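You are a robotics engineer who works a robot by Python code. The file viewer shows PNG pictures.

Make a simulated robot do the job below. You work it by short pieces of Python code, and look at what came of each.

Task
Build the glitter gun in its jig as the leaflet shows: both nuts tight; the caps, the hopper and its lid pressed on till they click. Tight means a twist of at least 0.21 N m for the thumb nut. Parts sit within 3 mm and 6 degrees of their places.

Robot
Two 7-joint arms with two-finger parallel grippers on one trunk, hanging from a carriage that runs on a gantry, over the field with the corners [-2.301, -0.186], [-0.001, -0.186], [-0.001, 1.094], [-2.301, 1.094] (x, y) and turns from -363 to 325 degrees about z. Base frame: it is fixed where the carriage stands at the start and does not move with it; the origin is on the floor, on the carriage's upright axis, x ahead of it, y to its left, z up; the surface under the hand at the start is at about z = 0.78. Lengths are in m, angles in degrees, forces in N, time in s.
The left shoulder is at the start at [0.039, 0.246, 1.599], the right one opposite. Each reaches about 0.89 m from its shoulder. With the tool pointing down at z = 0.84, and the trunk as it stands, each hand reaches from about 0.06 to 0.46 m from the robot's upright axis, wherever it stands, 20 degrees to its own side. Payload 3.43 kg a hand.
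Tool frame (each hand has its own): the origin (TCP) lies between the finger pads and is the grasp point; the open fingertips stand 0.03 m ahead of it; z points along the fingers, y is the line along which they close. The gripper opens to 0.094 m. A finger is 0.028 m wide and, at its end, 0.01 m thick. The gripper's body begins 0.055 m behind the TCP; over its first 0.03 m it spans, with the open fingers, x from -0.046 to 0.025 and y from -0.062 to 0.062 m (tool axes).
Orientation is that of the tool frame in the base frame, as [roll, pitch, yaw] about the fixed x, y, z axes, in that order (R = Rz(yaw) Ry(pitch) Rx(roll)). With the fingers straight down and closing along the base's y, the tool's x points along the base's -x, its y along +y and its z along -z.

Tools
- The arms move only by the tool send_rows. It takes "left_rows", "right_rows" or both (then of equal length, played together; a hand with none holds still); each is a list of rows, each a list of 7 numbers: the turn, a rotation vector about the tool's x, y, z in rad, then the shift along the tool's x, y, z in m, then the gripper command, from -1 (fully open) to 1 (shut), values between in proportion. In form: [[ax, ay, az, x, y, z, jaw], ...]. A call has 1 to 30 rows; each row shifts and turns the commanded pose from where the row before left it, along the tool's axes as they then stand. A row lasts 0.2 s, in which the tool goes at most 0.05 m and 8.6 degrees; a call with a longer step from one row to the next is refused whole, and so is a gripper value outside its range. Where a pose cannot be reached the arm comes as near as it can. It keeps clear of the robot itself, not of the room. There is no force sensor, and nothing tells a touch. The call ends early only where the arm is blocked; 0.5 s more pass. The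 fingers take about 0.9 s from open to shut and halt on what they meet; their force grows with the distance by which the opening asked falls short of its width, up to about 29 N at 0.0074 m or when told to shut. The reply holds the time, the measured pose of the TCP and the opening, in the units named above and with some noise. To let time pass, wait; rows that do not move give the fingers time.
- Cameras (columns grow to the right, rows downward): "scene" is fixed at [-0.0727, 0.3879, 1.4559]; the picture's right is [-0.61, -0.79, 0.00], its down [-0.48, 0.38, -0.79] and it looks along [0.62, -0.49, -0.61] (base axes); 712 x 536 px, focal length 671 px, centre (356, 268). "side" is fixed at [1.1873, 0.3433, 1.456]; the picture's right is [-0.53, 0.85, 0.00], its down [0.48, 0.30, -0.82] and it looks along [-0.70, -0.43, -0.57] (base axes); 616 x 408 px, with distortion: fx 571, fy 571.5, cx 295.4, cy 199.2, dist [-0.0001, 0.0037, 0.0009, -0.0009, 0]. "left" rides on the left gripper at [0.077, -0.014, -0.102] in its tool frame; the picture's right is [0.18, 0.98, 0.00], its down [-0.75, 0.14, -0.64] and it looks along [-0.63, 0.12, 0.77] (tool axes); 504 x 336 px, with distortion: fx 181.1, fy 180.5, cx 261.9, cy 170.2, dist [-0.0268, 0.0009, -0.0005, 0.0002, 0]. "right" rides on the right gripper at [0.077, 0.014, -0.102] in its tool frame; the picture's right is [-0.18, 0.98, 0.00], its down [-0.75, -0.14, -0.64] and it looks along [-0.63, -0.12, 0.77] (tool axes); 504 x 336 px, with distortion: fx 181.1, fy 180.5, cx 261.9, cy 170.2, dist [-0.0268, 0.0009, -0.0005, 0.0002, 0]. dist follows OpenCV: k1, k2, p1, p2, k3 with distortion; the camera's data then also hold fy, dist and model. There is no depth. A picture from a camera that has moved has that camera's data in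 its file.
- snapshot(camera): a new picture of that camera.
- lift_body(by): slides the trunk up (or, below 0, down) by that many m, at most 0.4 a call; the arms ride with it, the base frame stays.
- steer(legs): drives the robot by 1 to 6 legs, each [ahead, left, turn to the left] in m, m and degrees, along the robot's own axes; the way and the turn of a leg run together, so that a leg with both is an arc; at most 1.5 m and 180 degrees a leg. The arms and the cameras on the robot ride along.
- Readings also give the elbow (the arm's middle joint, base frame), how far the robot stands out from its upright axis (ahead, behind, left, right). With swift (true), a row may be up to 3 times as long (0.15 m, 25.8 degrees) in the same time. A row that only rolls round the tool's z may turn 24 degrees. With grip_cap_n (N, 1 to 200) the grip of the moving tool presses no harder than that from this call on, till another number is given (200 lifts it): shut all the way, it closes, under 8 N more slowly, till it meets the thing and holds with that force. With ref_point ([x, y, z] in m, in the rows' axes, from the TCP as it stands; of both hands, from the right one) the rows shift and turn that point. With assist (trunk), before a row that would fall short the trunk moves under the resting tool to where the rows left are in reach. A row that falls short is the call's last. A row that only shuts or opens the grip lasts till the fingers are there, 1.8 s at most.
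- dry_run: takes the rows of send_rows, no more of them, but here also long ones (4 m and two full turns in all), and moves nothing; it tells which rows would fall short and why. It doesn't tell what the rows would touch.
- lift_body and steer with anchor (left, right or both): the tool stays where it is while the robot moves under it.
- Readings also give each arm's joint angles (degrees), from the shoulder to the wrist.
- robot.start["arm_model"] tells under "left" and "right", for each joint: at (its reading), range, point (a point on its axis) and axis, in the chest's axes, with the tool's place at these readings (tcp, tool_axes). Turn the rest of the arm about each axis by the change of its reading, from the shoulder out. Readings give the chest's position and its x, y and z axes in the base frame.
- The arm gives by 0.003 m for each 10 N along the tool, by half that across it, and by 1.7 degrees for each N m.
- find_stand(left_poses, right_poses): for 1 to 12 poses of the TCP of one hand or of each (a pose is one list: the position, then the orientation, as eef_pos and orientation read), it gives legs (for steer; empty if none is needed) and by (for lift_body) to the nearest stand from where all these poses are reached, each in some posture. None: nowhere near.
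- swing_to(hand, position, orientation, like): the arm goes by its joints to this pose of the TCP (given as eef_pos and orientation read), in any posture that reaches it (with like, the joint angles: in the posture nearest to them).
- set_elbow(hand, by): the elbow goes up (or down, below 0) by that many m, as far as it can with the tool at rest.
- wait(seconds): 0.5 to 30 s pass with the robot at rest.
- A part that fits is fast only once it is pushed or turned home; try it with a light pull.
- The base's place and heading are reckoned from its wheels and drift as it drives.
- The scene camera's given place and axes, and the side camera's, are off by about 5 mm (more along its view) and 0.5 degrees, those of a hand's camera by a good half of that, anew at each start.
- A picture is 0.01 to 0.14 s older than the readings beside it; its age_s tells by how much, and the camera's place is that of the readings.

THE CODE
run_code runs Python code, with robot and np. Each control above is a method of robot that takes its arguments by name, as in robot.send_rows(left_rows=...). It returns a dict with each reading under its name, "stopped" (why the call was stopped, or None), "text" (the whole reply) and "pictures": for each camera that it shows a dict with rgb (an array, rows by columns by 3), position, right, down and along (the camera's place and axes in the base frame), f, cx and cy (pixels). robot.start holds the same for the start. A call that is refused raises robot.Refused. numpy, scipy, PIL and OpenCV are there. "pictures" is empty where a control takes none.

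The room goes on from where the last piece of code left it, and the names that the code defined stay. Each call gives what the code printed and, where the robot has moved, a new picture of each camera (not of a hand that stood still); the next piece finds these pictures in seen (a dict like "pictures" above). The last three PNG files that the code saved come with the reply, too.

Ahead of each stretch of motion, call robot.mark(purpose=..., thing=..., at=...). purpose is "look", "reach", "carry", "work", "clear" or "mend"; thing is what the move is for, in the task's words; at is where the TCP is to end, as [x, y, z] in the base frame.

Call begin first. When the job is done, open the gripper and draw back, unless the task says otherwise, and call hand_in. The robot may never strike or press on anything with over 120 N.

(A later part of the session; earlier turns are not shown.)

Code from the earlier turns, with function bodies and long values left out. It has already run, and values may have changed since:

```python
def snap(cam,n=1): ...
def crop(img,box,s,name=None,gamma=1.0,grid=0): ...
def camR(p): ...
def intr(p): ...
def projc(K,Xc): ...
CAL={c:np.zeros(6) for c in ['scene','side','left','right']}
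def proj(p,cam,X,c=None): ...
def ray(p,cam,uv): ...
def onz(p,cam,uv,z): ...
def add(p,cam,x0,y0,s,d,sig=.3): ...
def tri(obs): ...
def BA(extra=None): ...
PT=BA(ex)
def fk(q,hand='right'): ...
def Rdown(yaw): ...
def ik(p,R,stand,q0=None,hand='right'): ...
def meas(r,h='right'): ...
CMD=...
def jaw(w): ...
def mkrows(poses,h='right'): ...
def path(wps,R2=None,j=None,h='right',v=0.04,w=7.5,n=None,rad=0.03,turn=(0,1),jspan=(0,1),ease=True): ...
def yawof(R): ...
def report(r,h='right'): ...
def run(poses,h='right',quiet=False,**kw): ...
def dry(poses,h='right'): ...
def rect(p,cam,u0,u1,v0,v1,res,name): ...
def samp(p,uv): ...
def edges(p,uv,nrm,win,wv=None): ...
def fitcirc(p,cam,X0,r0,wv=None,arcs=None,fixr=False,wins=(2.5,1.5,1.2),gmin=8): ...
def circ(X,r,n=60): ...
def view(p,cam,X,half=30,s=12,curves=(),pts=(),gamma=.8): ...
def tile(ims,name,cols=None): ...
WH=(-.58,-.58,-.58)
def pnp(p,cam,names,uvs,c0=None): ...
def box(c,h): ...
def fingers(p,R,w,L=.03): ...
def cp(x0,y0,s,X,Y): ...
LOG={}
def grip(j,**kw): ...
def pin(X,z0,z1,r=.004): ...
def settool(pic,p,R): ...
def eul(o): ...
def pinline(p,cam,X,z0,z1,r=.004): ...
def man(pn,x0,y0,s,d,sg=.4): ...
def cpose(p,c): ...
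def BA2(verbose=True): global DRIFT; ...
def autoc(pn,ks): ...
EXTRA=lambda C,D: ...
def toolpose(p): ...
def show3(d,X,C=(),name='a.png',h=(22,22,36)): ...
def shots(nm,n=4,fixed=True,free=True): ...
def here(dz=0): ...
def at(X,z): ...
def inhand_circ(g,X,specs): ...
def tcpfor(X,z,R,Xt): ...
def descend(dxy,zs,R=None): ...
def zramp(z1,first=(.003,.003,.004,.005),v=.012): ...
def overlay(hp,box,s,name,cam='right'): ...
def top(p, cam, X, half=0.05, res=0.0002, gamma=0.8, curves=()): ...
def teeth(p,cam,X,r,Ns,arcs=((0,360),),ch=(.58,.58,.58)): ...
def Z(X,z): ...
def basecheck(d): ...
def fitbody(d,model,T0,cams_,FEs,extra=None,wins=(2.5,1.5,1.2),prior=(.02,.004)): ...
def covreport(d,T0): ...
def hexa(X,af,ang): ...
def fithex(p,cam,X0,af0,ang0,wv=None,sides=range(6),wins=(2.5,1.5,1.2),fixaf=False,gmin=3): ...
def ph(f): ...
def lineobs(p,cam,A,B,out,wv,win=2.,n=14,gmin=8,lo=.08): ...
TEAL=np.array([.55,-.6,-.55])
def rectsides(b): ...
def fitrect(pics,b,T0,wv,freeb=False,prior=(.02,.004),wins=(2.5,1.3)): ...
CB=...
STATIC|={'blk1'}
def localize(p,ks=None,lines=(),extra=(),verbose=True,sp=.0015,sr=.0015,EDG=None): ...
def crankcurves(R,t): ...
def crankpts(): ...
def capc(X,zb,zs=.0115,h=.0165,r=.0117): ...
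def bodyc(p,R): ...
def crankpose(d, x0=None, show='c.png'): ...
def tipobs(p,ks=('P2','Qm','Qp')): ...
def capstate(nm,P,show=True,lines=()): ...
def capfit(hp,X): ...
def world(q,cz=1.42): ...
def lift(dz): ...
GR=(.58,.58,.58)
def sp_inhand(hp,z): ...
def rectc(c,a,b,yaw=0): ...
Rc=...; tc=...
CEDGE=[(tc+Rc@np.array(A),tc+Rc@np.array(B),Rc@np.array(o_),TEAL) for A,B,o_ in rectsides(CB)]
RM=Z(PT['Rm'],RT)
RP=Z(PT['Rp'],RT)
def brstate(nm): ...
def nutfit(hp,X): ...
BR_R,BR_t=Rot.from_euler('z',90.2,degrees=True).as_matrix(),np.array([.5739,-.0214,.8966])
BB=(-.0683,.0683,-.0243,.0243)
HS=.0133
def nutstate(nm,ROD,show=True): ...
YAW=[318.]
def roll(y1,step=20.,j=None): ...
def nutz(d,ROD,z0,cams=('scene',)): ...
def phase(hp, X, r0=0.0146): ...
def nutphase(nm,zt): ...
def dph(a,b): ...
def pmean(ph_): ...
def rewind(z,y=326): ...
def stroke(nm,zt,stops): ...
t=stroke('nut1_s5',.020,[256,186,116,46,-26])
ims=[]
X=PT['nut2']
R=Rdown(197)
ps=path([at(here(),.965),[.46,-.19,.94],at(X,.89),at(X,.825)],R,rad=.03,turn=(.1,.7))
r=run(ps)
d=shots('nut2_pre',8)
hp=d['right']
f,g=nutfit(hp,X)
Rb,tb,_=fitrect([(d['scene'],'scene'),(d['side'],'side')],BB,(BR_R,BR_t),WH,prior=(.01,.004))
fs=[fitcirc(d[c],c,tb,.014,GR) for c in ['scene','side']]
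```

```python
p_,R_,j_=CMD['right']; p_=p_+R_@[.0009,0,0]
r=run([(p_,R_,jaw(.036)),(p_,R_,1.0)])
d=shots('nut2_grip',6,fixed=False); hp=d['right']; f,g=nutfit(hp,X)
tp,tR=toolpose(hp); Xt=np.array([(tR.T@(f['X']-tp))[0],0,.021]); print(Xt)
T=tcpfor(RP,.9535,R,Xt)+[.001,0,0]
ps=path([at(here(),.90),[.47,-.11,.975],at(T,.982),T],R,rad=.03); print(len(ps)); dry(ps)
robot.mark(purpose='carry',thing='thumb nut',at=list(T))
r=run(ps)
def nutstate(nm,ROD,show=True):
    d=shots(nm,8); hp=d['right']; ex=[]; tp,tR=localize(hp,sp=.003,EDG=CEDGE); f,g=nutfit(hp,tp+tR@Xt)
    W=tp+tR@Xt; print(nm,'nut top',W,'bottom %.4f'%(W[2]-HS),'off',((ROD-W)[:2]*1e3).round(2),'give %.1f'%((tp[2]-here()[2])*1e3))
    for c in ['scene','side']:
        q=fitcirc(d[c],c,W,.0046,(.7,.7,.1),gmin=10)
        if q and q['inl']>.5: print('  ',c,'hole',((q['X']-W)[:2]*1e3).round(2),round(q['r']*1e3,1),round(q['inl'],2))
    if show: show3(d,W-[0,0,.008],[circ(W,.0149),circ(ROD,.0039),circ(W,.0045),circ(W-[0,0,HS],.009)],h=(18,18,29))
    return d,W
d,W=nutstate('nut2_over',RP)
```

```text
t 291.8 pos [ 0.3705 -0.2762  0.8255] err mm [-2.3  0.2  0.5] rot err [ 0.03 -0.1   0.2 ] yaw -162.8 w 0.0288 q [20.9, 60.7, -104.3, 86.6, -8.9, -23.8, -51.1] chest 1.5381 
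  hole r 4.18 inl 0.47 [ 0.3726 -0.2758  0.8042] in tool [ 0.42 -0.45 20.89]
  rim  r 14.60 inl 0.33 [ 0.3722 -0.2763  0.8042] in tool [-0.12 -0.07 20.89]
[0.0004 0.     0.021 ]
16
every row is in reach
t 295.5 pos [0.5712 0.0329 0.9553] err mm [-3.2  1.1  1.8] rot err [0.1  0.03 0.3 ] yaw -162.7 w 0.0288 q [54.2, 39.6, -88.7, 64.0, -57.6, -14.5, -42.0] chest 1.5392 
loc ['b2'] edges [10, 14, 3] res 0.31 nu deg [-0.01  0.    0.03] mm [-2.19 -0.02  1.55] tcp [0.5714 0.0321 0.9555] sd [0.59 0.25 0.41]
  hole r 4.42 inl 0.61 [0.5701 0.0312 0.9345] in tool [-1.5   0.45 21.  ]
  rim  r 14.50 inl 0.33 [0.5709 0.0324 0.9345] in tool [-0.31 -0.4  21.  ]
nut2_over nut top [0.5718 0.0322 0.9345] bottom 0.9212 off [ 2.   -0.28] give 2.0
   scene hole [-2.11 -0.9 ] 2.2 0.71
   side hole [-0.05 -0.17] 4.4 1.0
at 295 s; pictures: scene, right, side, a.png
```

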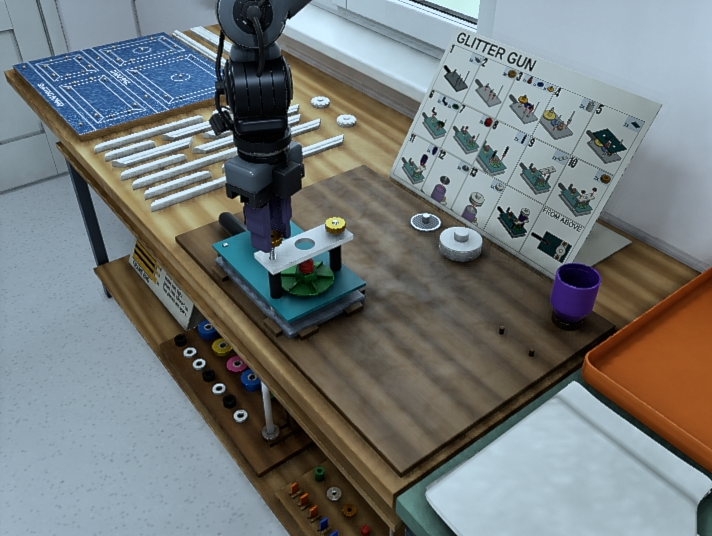

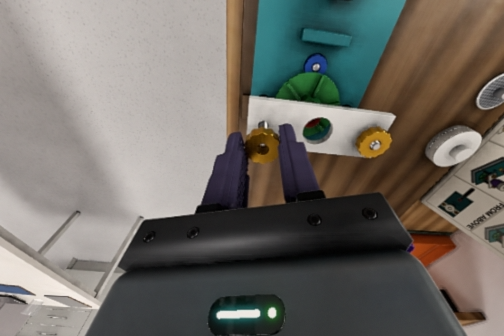

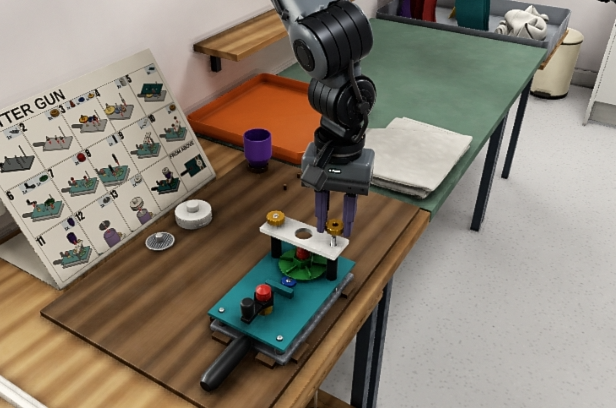

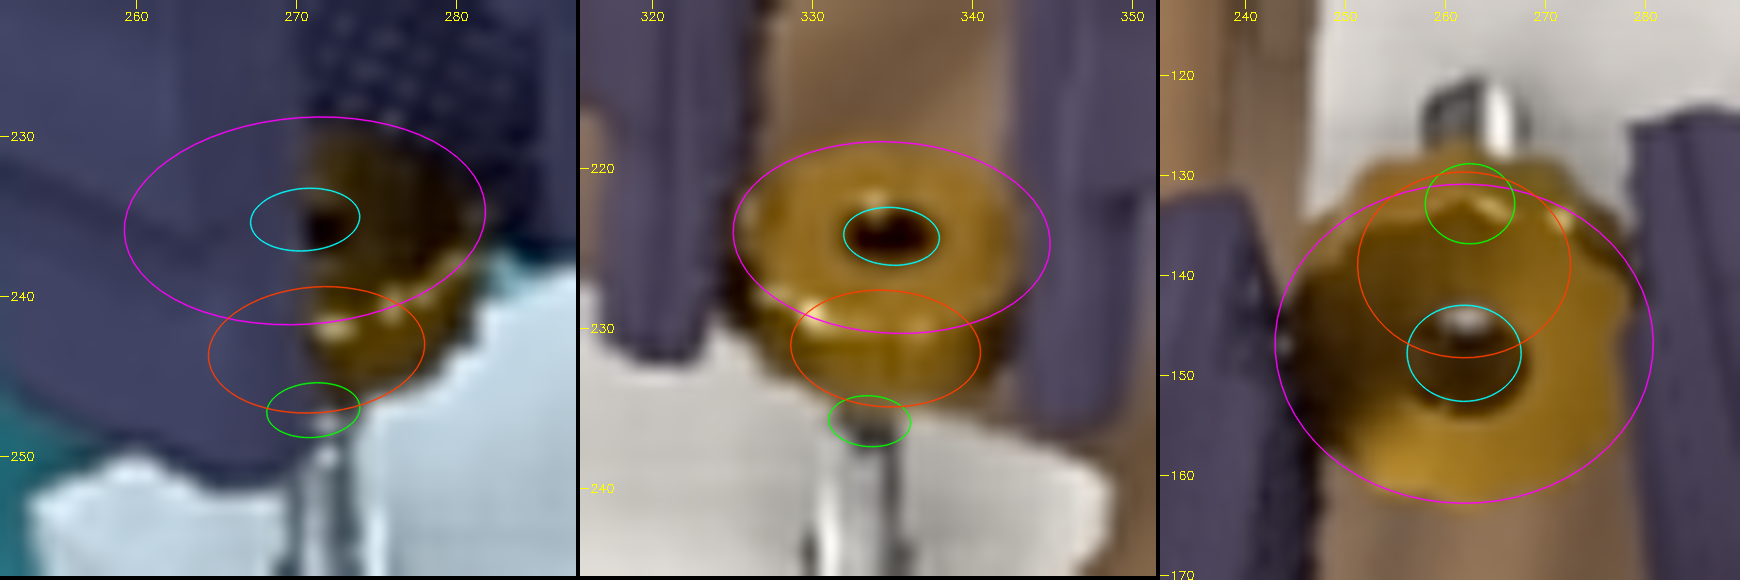

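```python
Xt=np.array([0.,0,.021])
r=run(descend([.0018,-.0003],[.9515,.9495]))
d,W=nutstate('nut2_over2',RP)
```

```text
t 296.4 pos [0.5731 0.032  0.9508] err mm [-3.1  0.5  1.3] rot err [ 0.03 -0.1   0.3 ] yaw -162.7 w 0.0288 q [53.9, 39.1, -88.9, 62.7, -57.0, -14.1, -42.7] chest 1.5391 
loc ['b2'] edges [11, 14] res 0.27 nu deg [-0.04 -0.01  0.03] mm [-1.5  -0.27  0.83] tcp [0.5739 0.0314 0.9507] sd [0.29 0.23 0.4 ]
  hole r 4.99 inl 0.65 [0.5731 0.0311 0.9297] in tool [-0.85  0.02 21.  ]
  rim  r 14.48 inl 0.32 [0.5736 0.0317 0.9297] in tool [-0.23 -0.46 21.  ]
nut2_over2 nut top [0.5739 0.0314 0.9297] bottom 0.9164 off [-0.17  0.58] give 1.2
   side hole [ 0.1  -0.14] 4.3 0.88
at 296 s; pictures: scene, right, side, a.png
```

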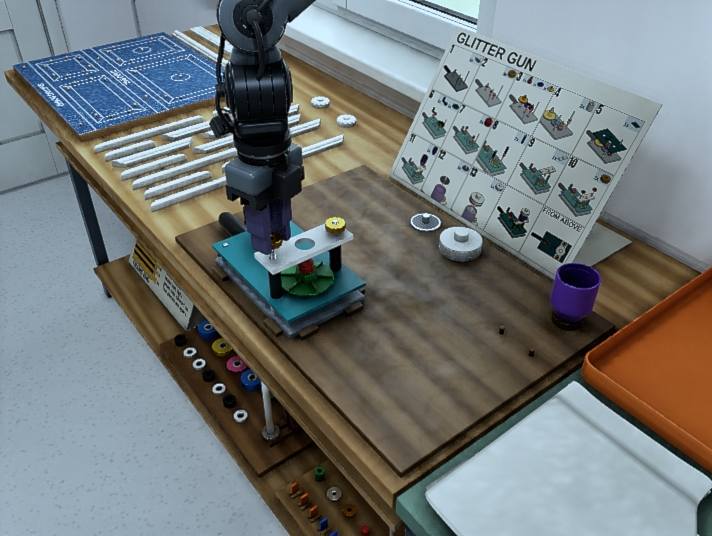

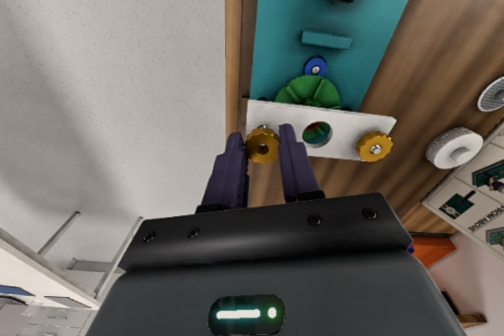

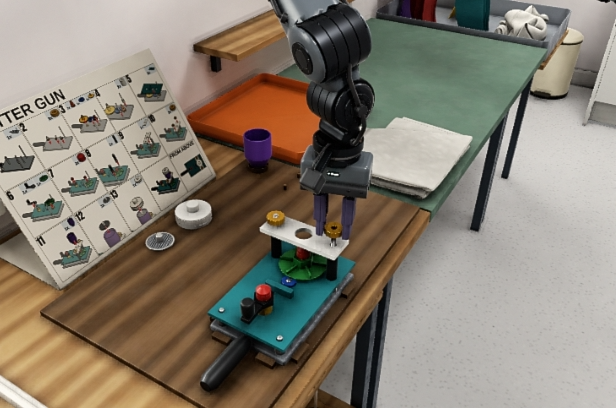

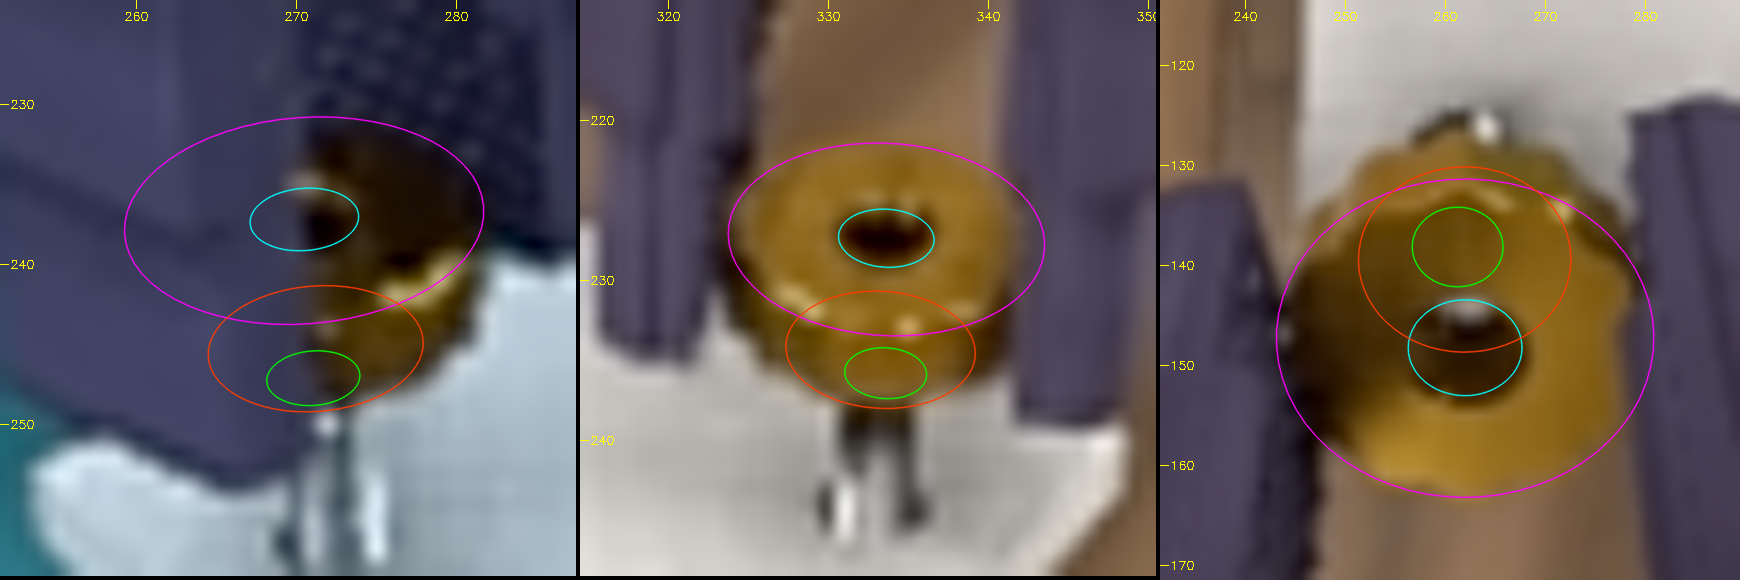

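```python
robot.mark(purpose='carry',thing='thumb nut',at=list(at(here(),.9367)))
r=run(descend([0,.0002],[.9475,.945,.9425]))
d,W=nutstate('nut2_a',RP,show=False)
if toolpose(d['right'])[0][2]-here()[2]<.0022:
    r=run(descend([0,0],[.9385,.935,.9326]))
    d,W=nutstate('nut2_b',RP); nutz(d,RP,.9155,('side',))
    if abs(W[2]-.9155)<.0012:
        robot.mark(purpose='work',thing='thumb nut',at=list(at(here(),.931)))
        nutphase('nut2_s1a',.021)
        ps=roll(-26,step=22.4); dry(ps); r=run(ps); print(r['right_elbow']); nutphase('nut2_s1b',.021)
        d=shots('nut2_t1',8); nutz(d,RP,.9145)
```

```text
t 297.3 pos [0.5732 0.0304 0.9447] err mm [-3.  -1.3  2.2] rot err [0.1  0.03 0.2 ] yaw -162.8 w 0.0288 q [53.4, 38.3, -89.2, 61.1, -56.2, -13.7, -43.4] chest 1.5391 
loc ['b2'] edges [11, 12] res 0.26 nu deg [-0.04 -0.01  0.02] mm [-1.77 -0.23  0.17] tcp [0.5736 0.0312 0.9432] sd [0.27 0.22 0.37]
  hole r 4.99 inl 0.85 [0.573  0.031  0.9222] in tool [-0.7   0.02 21.  ]
  rim  r 14.50 inl 0.28 [0.5729 0.0316 0.9222] in tool [-0.55 -0.57 21.  ]
nut2_a nut top [0.5736 0.0312 0.9222] bottom 0.9089 off [0.12 0.77] give 0.7
   scene hole [-1.29  1.31] 4.3 0.57
   side hole [-1.08 -0.41] 4.5 1.0
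t 298.2 pos [0.5736 0.0311 0.9368] err mm [-2.6 -0.6  4.2] rot err [-0.  -0.   0.2] yaw -162.8 w 0.0288 q [53.0, 37.2, -89.4, 59.1, -55.4, -13.2, -44.2] chest 1.5394 
loc ['b2'] edges [11, 13, 1] res 0.25 nu deg [-0.01 -0.01  0.04] mm [-1.5   0.29  2.71] tcp [0.574  0.0319 0.9364] sd [0.27 0.18 0.33]
  hole r 5.08 inl 0.79 [0.5734 0.0317 0.9154] in tool [-0.64 -0.   21.  ]
  rim  r 14.45 inl 0.28 [0.574  0.0328 0.9154] in tool [ 0.27 -0.94 21.  ]
nut2_b nut top [0.574  0.0319 0.9154] bottom 0.9021 off [-0.26  0.09] give 3.8
   side hole [-0.72 -0.3 ] 4.7 0.74
   side nut top z 0.9164 r 13.7 inl 0.43
   nut2_s1a lobes [(11.3, 4.2), (21.0, 3.0)] in tool [-0.64 -0.01 21.  ]
every row is in reach
t 300.6 pos [0.573  0.033  0.9355] err mm [-3.2  1.3  2.9] rot err [-0.27  0.13  0.5 ] yaw -25.5 w 0.0285 q [26.6, 27.4, -26.2, 55.1, -64.6, -51.0, 144.2] chest 1.5387 
[0.4169, -0.2088, 1.2783]
   nut2_s1b lobes [(12.9, 15.7), (11.5, 3.2)] in tool [-0.48  0.01 21.  ]
   scene nut top z 0.9146 r 14.5 inl 0.81
at 301 s; pictures: scene, right, side, a.png
```

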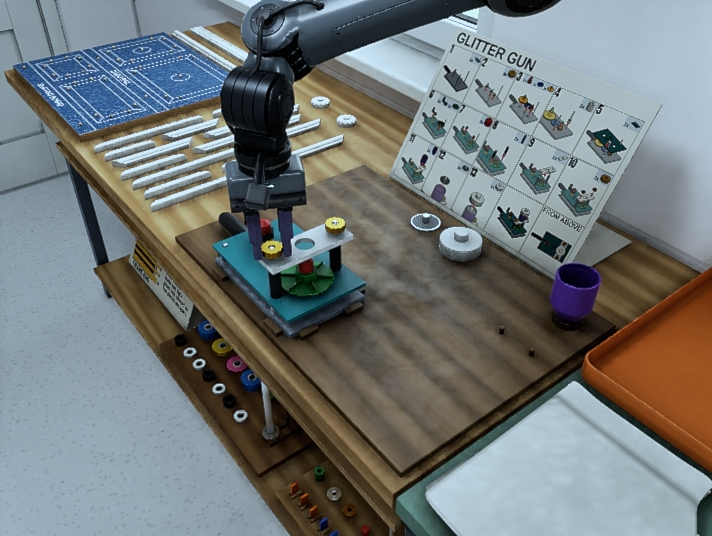

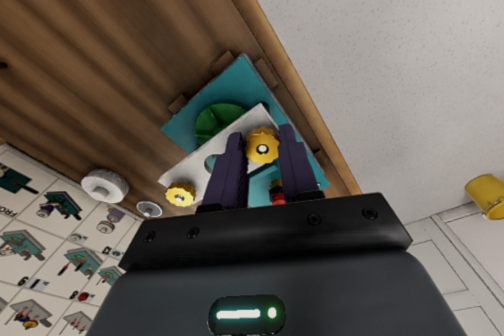

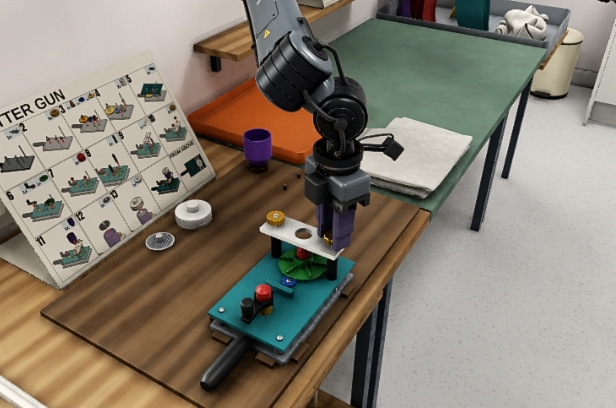

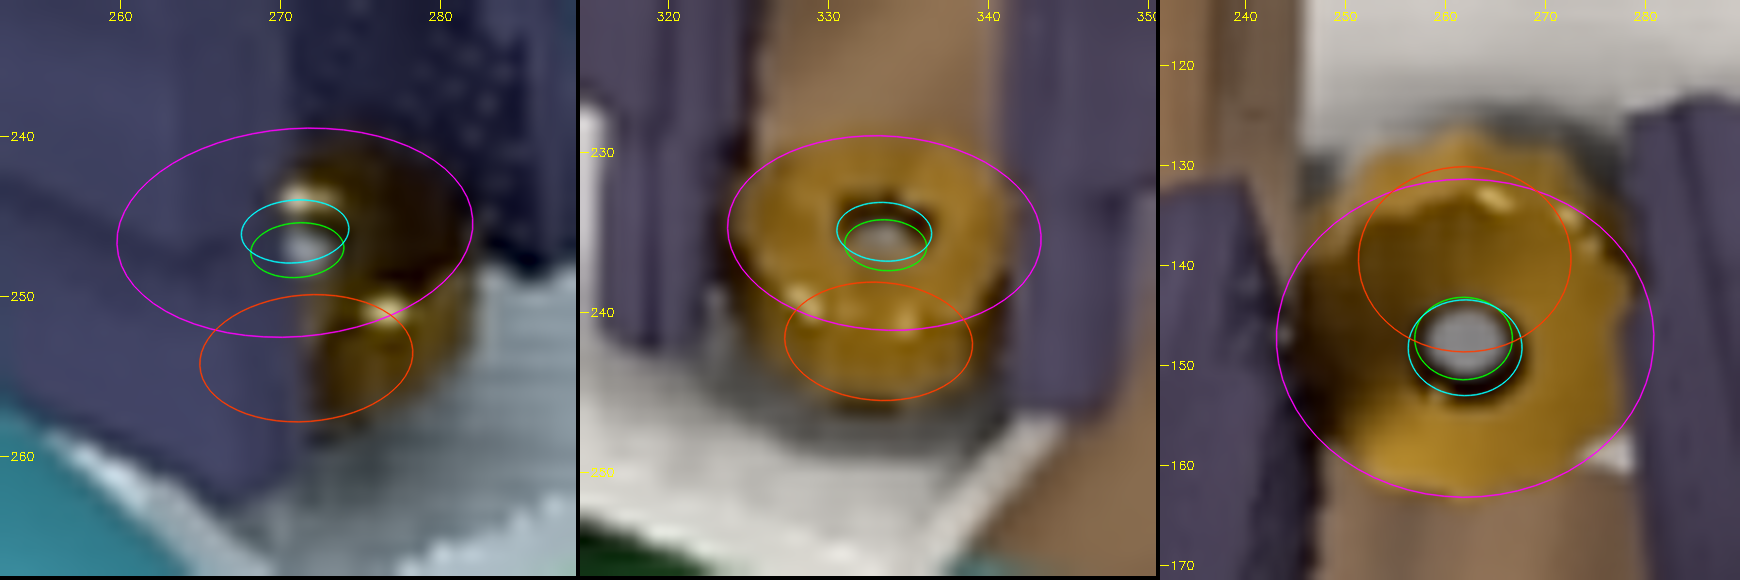

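```python
for s,z in [(2,.9318),(3,.9312),(4,.9306)]:
    if s==2:
        y=YAW[0]; dry(roll(326,step=23.6)); YAW[0]=y
    rewind(z); d=shots('nut2_o%d'%s,8); zz=nutz(d,RP,.9145-.0012*(s-2))
    t=stroke('nut2_s%d'%s,.019,[-26])
    d=shots('nut2_t%d'%s,8); nutz(d,RP,.9133-.0012*(s-2))
    if t: print('check'); break
tile([view(LOG[k]['scene'],'scene',Z(RP,.907),18,12,[circ(Z(RP,.9099),.0149),circ(RP,.0039)]) for k in ['nut2_t1','nut2_t2','nut2_t3','nut2_t4'] if k in LOG],'a.png',cols=4)
```

```text
every row is in reach
t 305.8 pos [0.5739 0.0314 0.9331] err mm [-2.3 -0.3  1.3] rot err [-0.3   0.08  0.1 ] yaw -33.9 w 0.0424 q [69.9, 31.9, -128.0, 62.7, -39.3, 4.1, -151.9] chest 1.5391 
   scene nut top z 0.9146 r 14.3 inl 0.76
t 307.0 pos [0.5738 0.0311 0.9328] err mm [-2.4 -0.6  1. ] rot err [-0.11 -0.17  0.2 ] yaw -33.8 w 0.029 q [69.8, 32.1, -128.0, 63.1, -39.0, 3.6, -151.9] chest 1.5391 
   nut2_s2a lobes [(3.4, 15.0), (3.1, 11.6)] in tool [-0.27 -0.12 19.  ]
t 310.5 pos [0.5737 0.0314 0.9322] err mm [-2.5 -0.3  0.4] rot err [0.04 0.09 0.2 ] yaw -25.8 w 0.029 q [26.4, 27.2, -26.3, 54.6, -63.1, -50.8, 143.2] chest 1.5385 
   nut2_s2b0 lobes [(4.2, 15.3), (3.3, 8.7)] in tool [-0.43 -0.16 19.  ]
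   slip 0.6 yaw lag 0.2
   scene nut top z 0.9133 r 14.4 inl 0.88
t 314.8 pos [0.5737 0.0311 0.9332] err mm [-2.5 -0.6  2. ] rot err [-0.28 -0.05  0.3 ] yaw -33.7 w 0.042 q [69.9, 32.3, -127.7, 63.2, -39.2, 3.8, -152.0] chest 1.5381 
   scene nut top z 0.9134 r 14.2 inl 0.82
t 315.8 pos [0.5737 0.0309 0.933 ] err mm [-2.5 -0.8  1.8] rot err [-0.28 -0.05  0.3 ] yaw -33.7 w 0.0289 q [69.9, 32.3, -127.7, 63.2, -39.2, 3.8, -152.0] chest 1.5381 
   nut2_s3a lobes [(26.3, 14.0), (27.7, 8.4)] in tool [ 0.07 -0.05 19.  ]
t 319.3 pos [0.5735 0.0318 0.9316] err mm [-2.7  0.1  0.4] rot err [-0.18  0.09 -0.1 ] yaw -26.1 w 0.0289 q [26.4, 26.9, -25.9, 54.1, -62.9, -51.1, 142.8] chest 1.54 
   nut2_s3b0 lobes [(25.3, 10.2), (28.6, 4.6)] in tool [-0.06 -0.08 19.  ]
   slip -0.5 yaw lag -0.1
   scene nut top z 0.9122 r 14.5 inl 0.88
t 323.5 pos [0.5736 0.0315 0.9317] err mm [-2.6 -0.2  1.1] rot err [ 0.08 -0.06  0.4 ] yaw -33.6 w 0.0418 q [69.8, 32.2, -128.2, 63.1, -38.5, 3.8, -152.0] chest 1.5395 
   scene nut top z 0.9122 r 14.3 inl 0.72
t 324.6 pos [0.5736 0.0315 0.9316] err mm [-2.6 -0.2  1. ] rot err [ 0.22 -0.03  0.3 ] yaw -33.7 w 0.0285 q [69.8, 32.2, -128.2, 63.0, -38.5, 3.9, -152.0] chest 1.5396 
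   nut2_s4a lobes [(18.6, 11.2), (17.8, 4.5)] in tool [ 0.19 -0.03 19.  ]
t 328.0 pos [0.5739 0.0317 0.9301] err mm [-2.3 -0.  -0.5] rot err [-0.18 -0.14 -0.  ] yaw -26.0 w 0.0284 q [26.2, 26.8, -25.6, 54.1, -62.5, -51.5, 142.3] chest 1.5399 
   nut2_s4b0 lobes [(16.2, 8.0), (21.7, 1.9)] in tool [ 0.19 -0.09 19.  ]
   slip -1.2 yaw lag 0.0
   scene nut top z 0.9111 r 14.4 inl 0.89
at 328 s; pictures: scene, right, side, a.png
```

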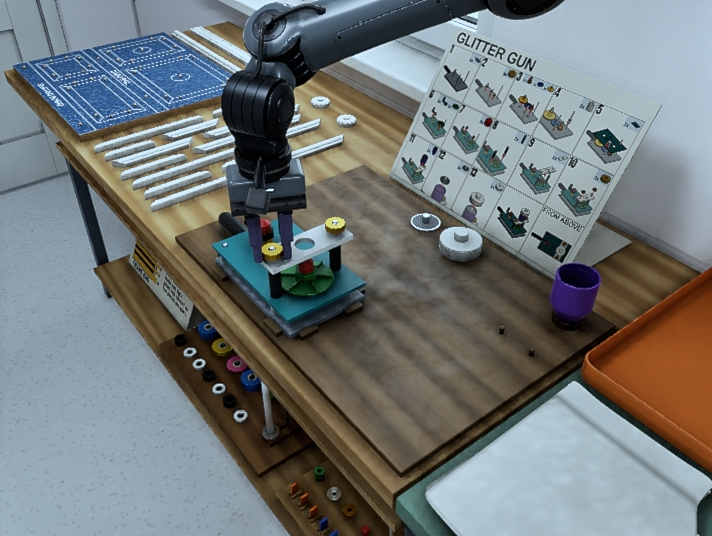

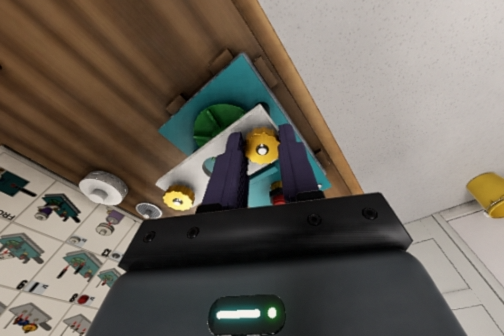

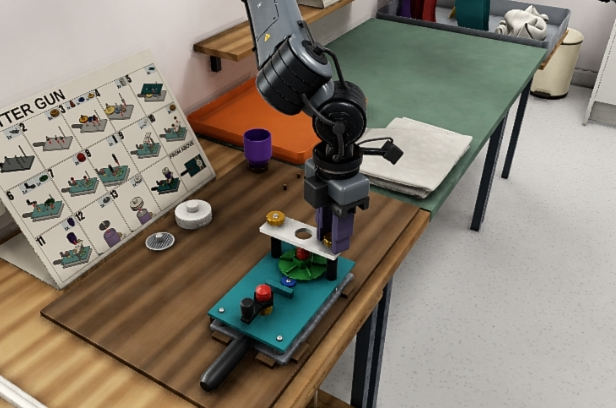

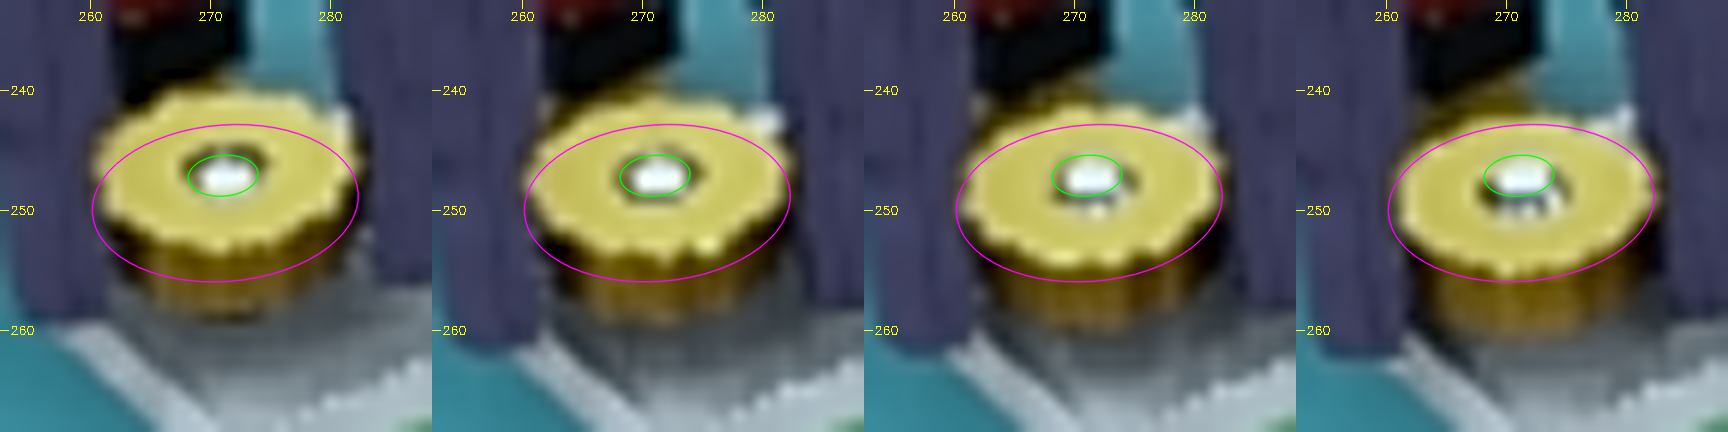

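```python
rewind(.930); d=shots('nut2_o5',8); nutz(d,RP,.911)
t=stroke('nut2_s5',.0205,[156,111,66,21,-24]); print(t,YAW)
def worldview(ks,name='a.png'):
    ims=[]
    for k in ks:
        hp=LOG[k]['right']; tp,tR=toolpose(hp); f=fitcirc(hp,'right',tp+tR@[0,0,.0205],.0049,(.7,.7,.1),gmin=6)
        X=f['X']; C=[np.array([X+.012*u,X+.019*u]) for u in [np.array([np.cos(a),np.sin(a),0]) for a in np.radians(np.arange(0,360,30))]]
        ims.append(top(hp,'right',X,.022,.0001,gamma=.7,curves=C))
    tile(ims,name,cols=4)
worldview([k for k in LOG if k.startswith('nut2_s5')])
```

```text
t 332.6 pos [0.5741 0.0303 0.9318] err mm [-2.1 -1.4  1.8] rot err [-0.08  0.06  0.3 ] yaw -33.7 w 0.0423 q [70.7, 31.7, -129.7, 63.3, -38.1, 4.6, -150.8] chest 1.5371 
   scene nut top z 0.9111 r 14.2 inl 0.86
t 333.7 pos [0.5744 0.0302 0.9319] err mm [-1.8 -1.5  1.9] rot err [-0.08  0.06  0.3 ] yaw -33.7 w 0.0288 q [70.7, 31.7, -129.8, 63.3, -38.1, 4.6, -150.9] chest 1.5371 
   nut2_s5a lobes [(9.3, 12.0), (7.4, 5.6)] in tool [-0.15 -0.17 20.5 ]
t 335.8 pos [0.5724 0.0334 0.9314] err mm [-3.8  1.7  1.4] rot err [0.17 0.14 0.2 ] yaw 156.2 w 0.0288 q [47.6, 36.6, -78.2, 56.9, -58.3, -18.4, -9.4] chest 1.5371 
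   nut2_s5b0 lobes [(8.7, 7.6), (8.3, 8.9)] in tool [-0.31 -0.17 20.5 ]
   slip -0.2 yaw lag 0.2
t 337.0 pos [0.5744 0.031  0.9315] err mm [-1.8 -0.7  1.5] rot err [-0.09 -0.04  0.6 ] yaw 111.6 w 0.0282 q [42.4, 35.5, -66.9, 55.3, -60.4, -25.0, 29.1] chest 1.5408 
   nut2_s5b1 lobes [(18.3, 1.2), (23.7, 3.1)] in tool [-2.52 -0.02 20.5 ]
   slip 13.6 yaw lag 0.6
True [111]
at 337 s; pictures: scene, right, side, a.png
```

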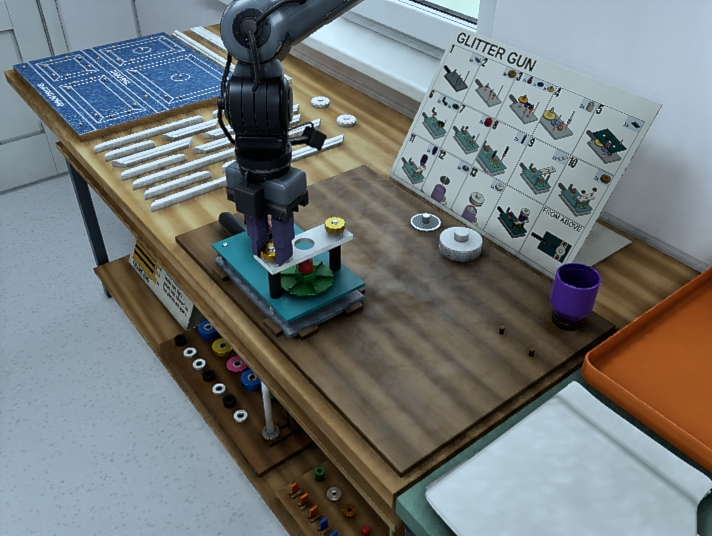

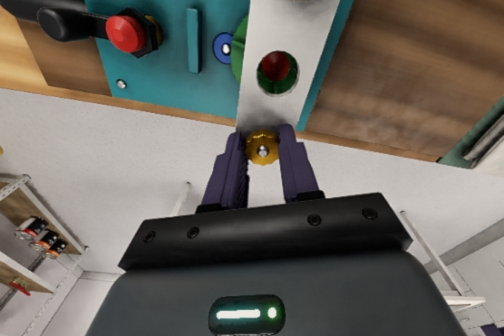

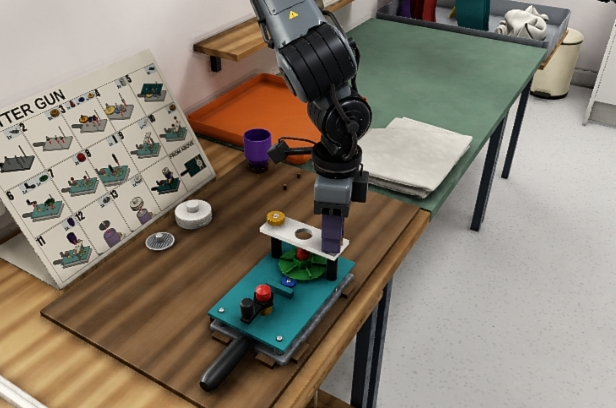

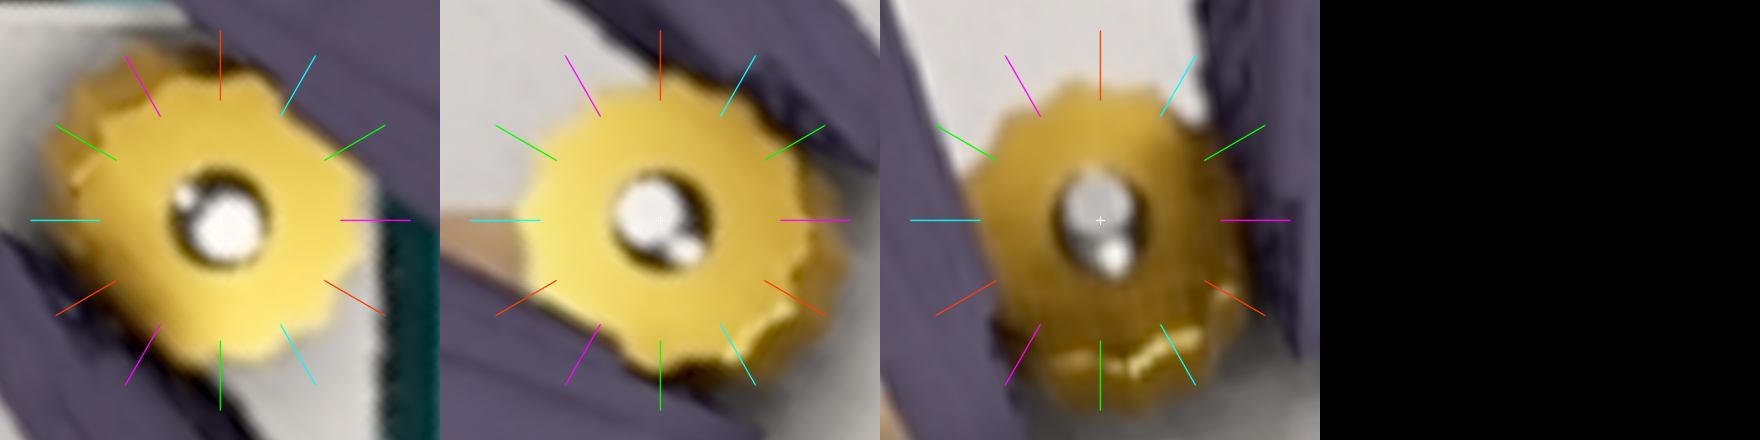

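```python
r=run(roll(96,step=5)); nutphase('nut2_s5c',.0205)
worldview(['nut2_s5b1','nut2_s5c'])
d=shots('nut2_end',8)
X=PT['hop']
tile([view(d['scene'],'scene',X-[0,0,.04],44,10,gamma=.6),view(d['side'],'side',X-[0,0,.04],34,13,gamma=.6)],'b.png')
ims=[]
for k in LOG:
    hp=LOG[k]['right']; R_,t=cpose(hp,CAL['right']); Xc=(X-[0,0,.04]-t)@R_
    if Xc[2]>.02:
        u=proj(hp,'right',X-[0,0,.04])[0]
        if 20<u[0]<484 and 20<u[1]<215 and np.hypot(*Xc[:2])/Xc[2]<1.7: print(k,u.round(0),np.linalg.norm(Xc).round(3),end='; ')
```

```text
t 338.0 pos [0.5737 0.0313 0.9307] err mm [-2.5 -0.4  0.7] rot err [-0.27 -0.33  0.5 ] yaw 96.5 w 0.0289 q [40.5, 34.9, -62.5, 55.2, -61.1, -27.8, 42.0] chest 1.5408 
   nut2_s5c lobes [(25.3, 4.9), (1.2, 2.5)] in tool [-0.87 -0.04 20.5 ]
blk2_hover [263. 192.] 0.216; nut1_s5c [427. 210.] 0.438;
at 338 s; pictures: scene, right, side, a.png, b.png
```

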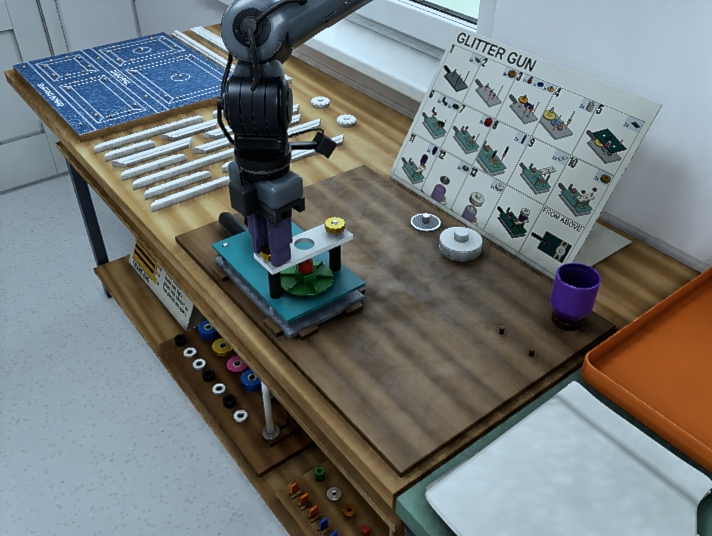

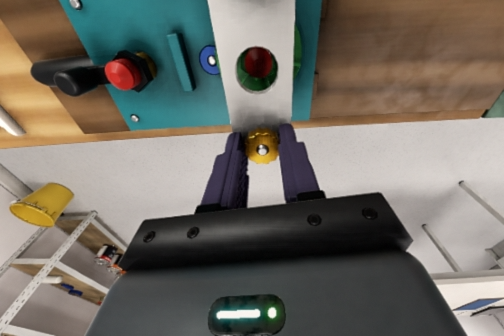

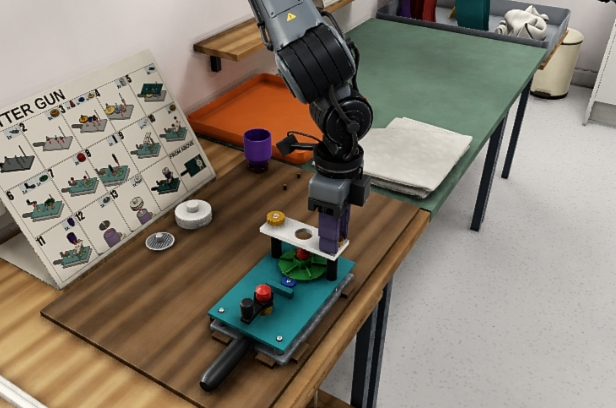

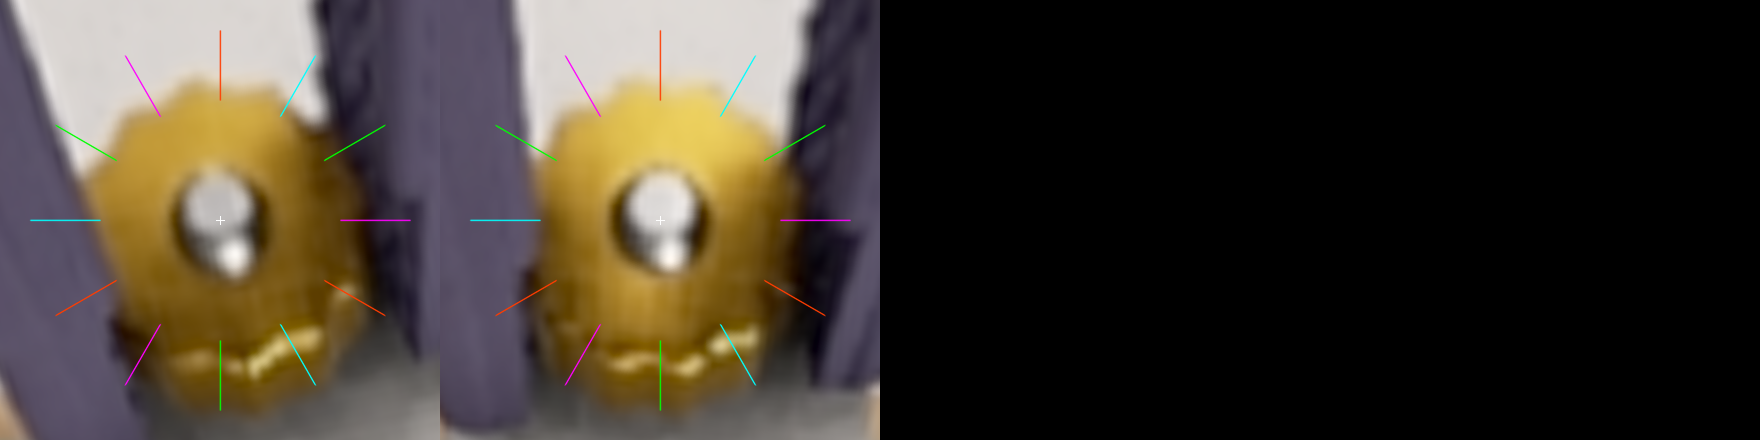

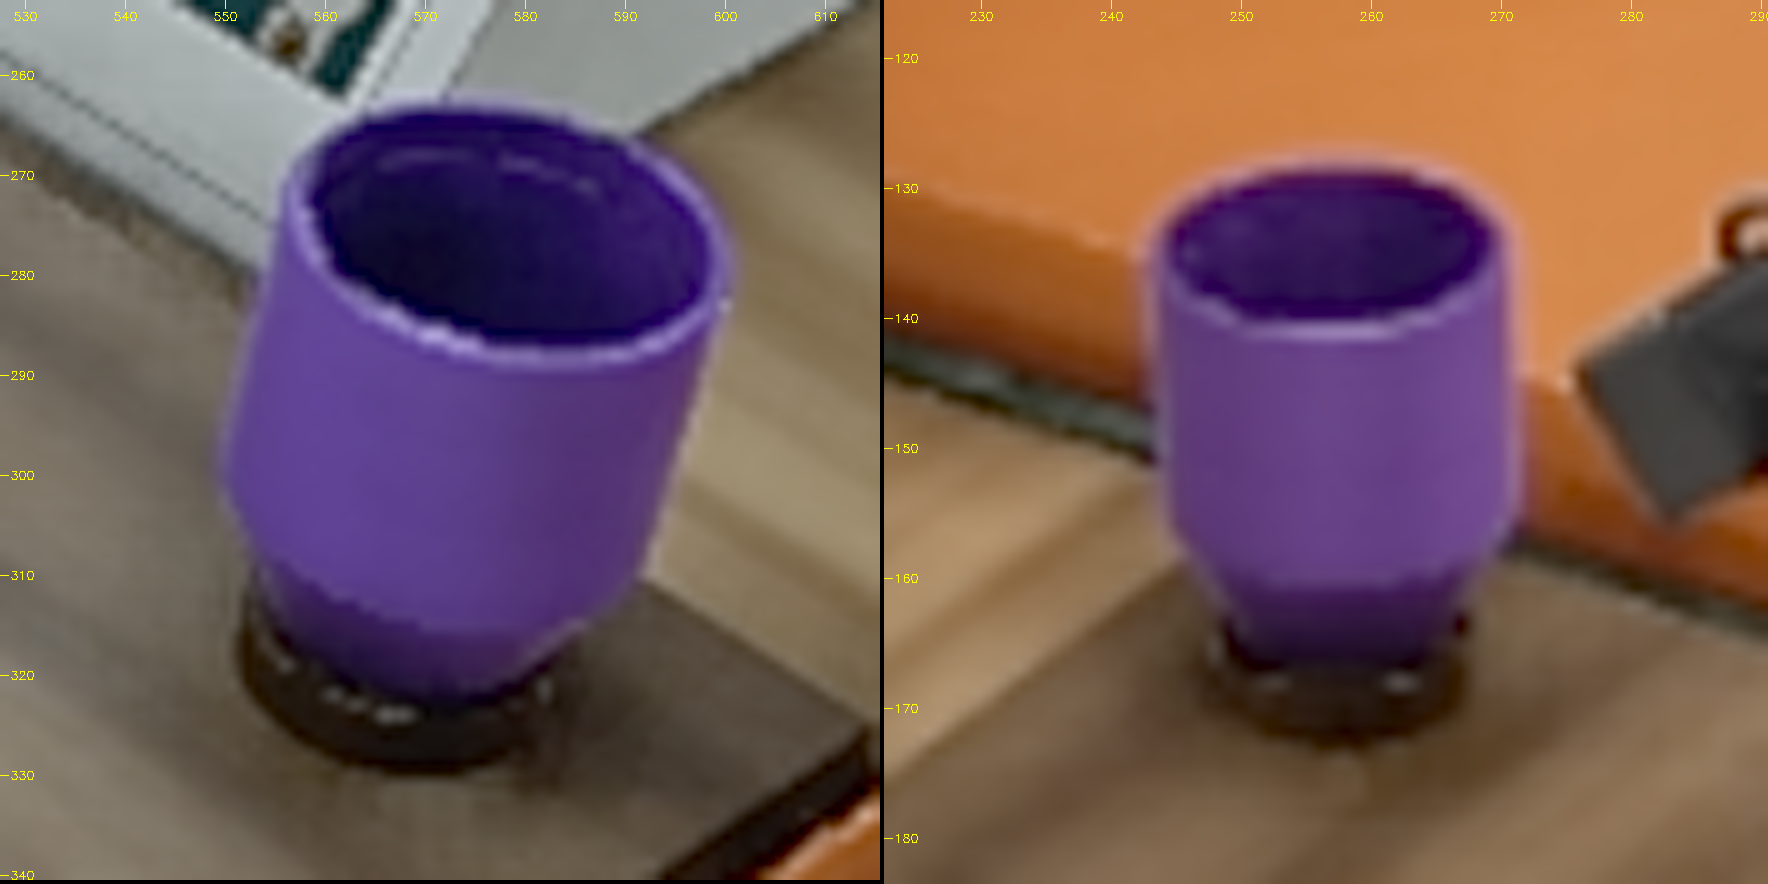

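```python
tp,tR=localize(d['right'],sp=.003,sr=.01,EDG=CEDGE); print('yaw before',yawof(tR))
robot.mark(purpose='clear',thing='thumb nut',at=list(at(here(),.96)))
r=grip(jaw(.046))
d2=shots('nut2_rel',8); tp,tR=localize(d2['right'],sp=.003,sr=.01,EDG=CEDGE); print('yaw after',yawof(tR))
X=PT['hop'].copy(); PU=(.5,.7,.4)
for it in range(2):
    ob=[]
    for c in ['scene','side']:
        f=fitcirc(d[c],c,X,.028,PU,gmin=8); print(c,f['X'],round(f['r']*1e3,2),round(f['inl'],2)); ob.append((d[c],c,f['uv']))
    X=tri(ob); print(X)
HOP=X.copy()
C=[circ(X,.0305),circ(X,.028),circ(X-[0,0,.047],.0305),circ(X-[0,0,.0716],.0133),circ(Z(X,.803),.0215),circ(Z(X,.791),.0215),circ(X-[0,0,.009],.028)]
tile([view(d['scene'],'scene',X-[0,0,.04],44,10,C,gamma=.6),view(d['side'],'side',X-[0,0,.04],34,13,C,gamma=.6)],'b.png')
hp=LOG['br_hover']['right']; hq=LOG['br_grip']['right']
tile([crop(hp['rgbf'],(30,0,180,180),5,None,.6),crop(hq['rgbf'],(0,0,180,210),5,None,.6)[:900]],'a.png')
```

```text
loc [] edges [15, 13, 16] res 0.22 nu deg [0.13 0.54 0.17] mm [-1.09 -0.28  1.68] tcp [0.5745 0.0313 0.9319] sd [1.39 0.79 1.19]
yaw before 96.66972884568406
t 338.7 pos [0.5735 0.0311 0.9306] err mm [-2.7 -0.6  0.6] rot err [0.1  0.01 0.3 ] yaw 96.3 w 0.0459 q [40.4, 34.9, -62.4, 55.1, -61.1, -27.6, 42.1] chest 1.5408 
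loc ['b2'] edges [15, 13, 16] res 0.17 nu deg [ 0.09 -0.01  0.2 ] mm [-2.18 -0.98  0.89] tcp [0.5733 0.0306 0.931 ] sd [0.15 0.14 0.24]
yaw after 96.49893131289998
scene [ 0.3102 -0.296   0.8746] 27.25 0.79
side [ 0.3095 -0.2963  0.8746] 27.24 0.93
[ 0.3101 -0.2958  0.875 ]
scene [ 0.31   -0.2956  0.875 ] 27.22 0.79
side [ 0.3099 -0.2959  0.875 ] 27.23 0.96
[ 0.3101 -0.2958  0.875 ]
at 339 s; pictures: scene, right, side, b.png, a.png
```

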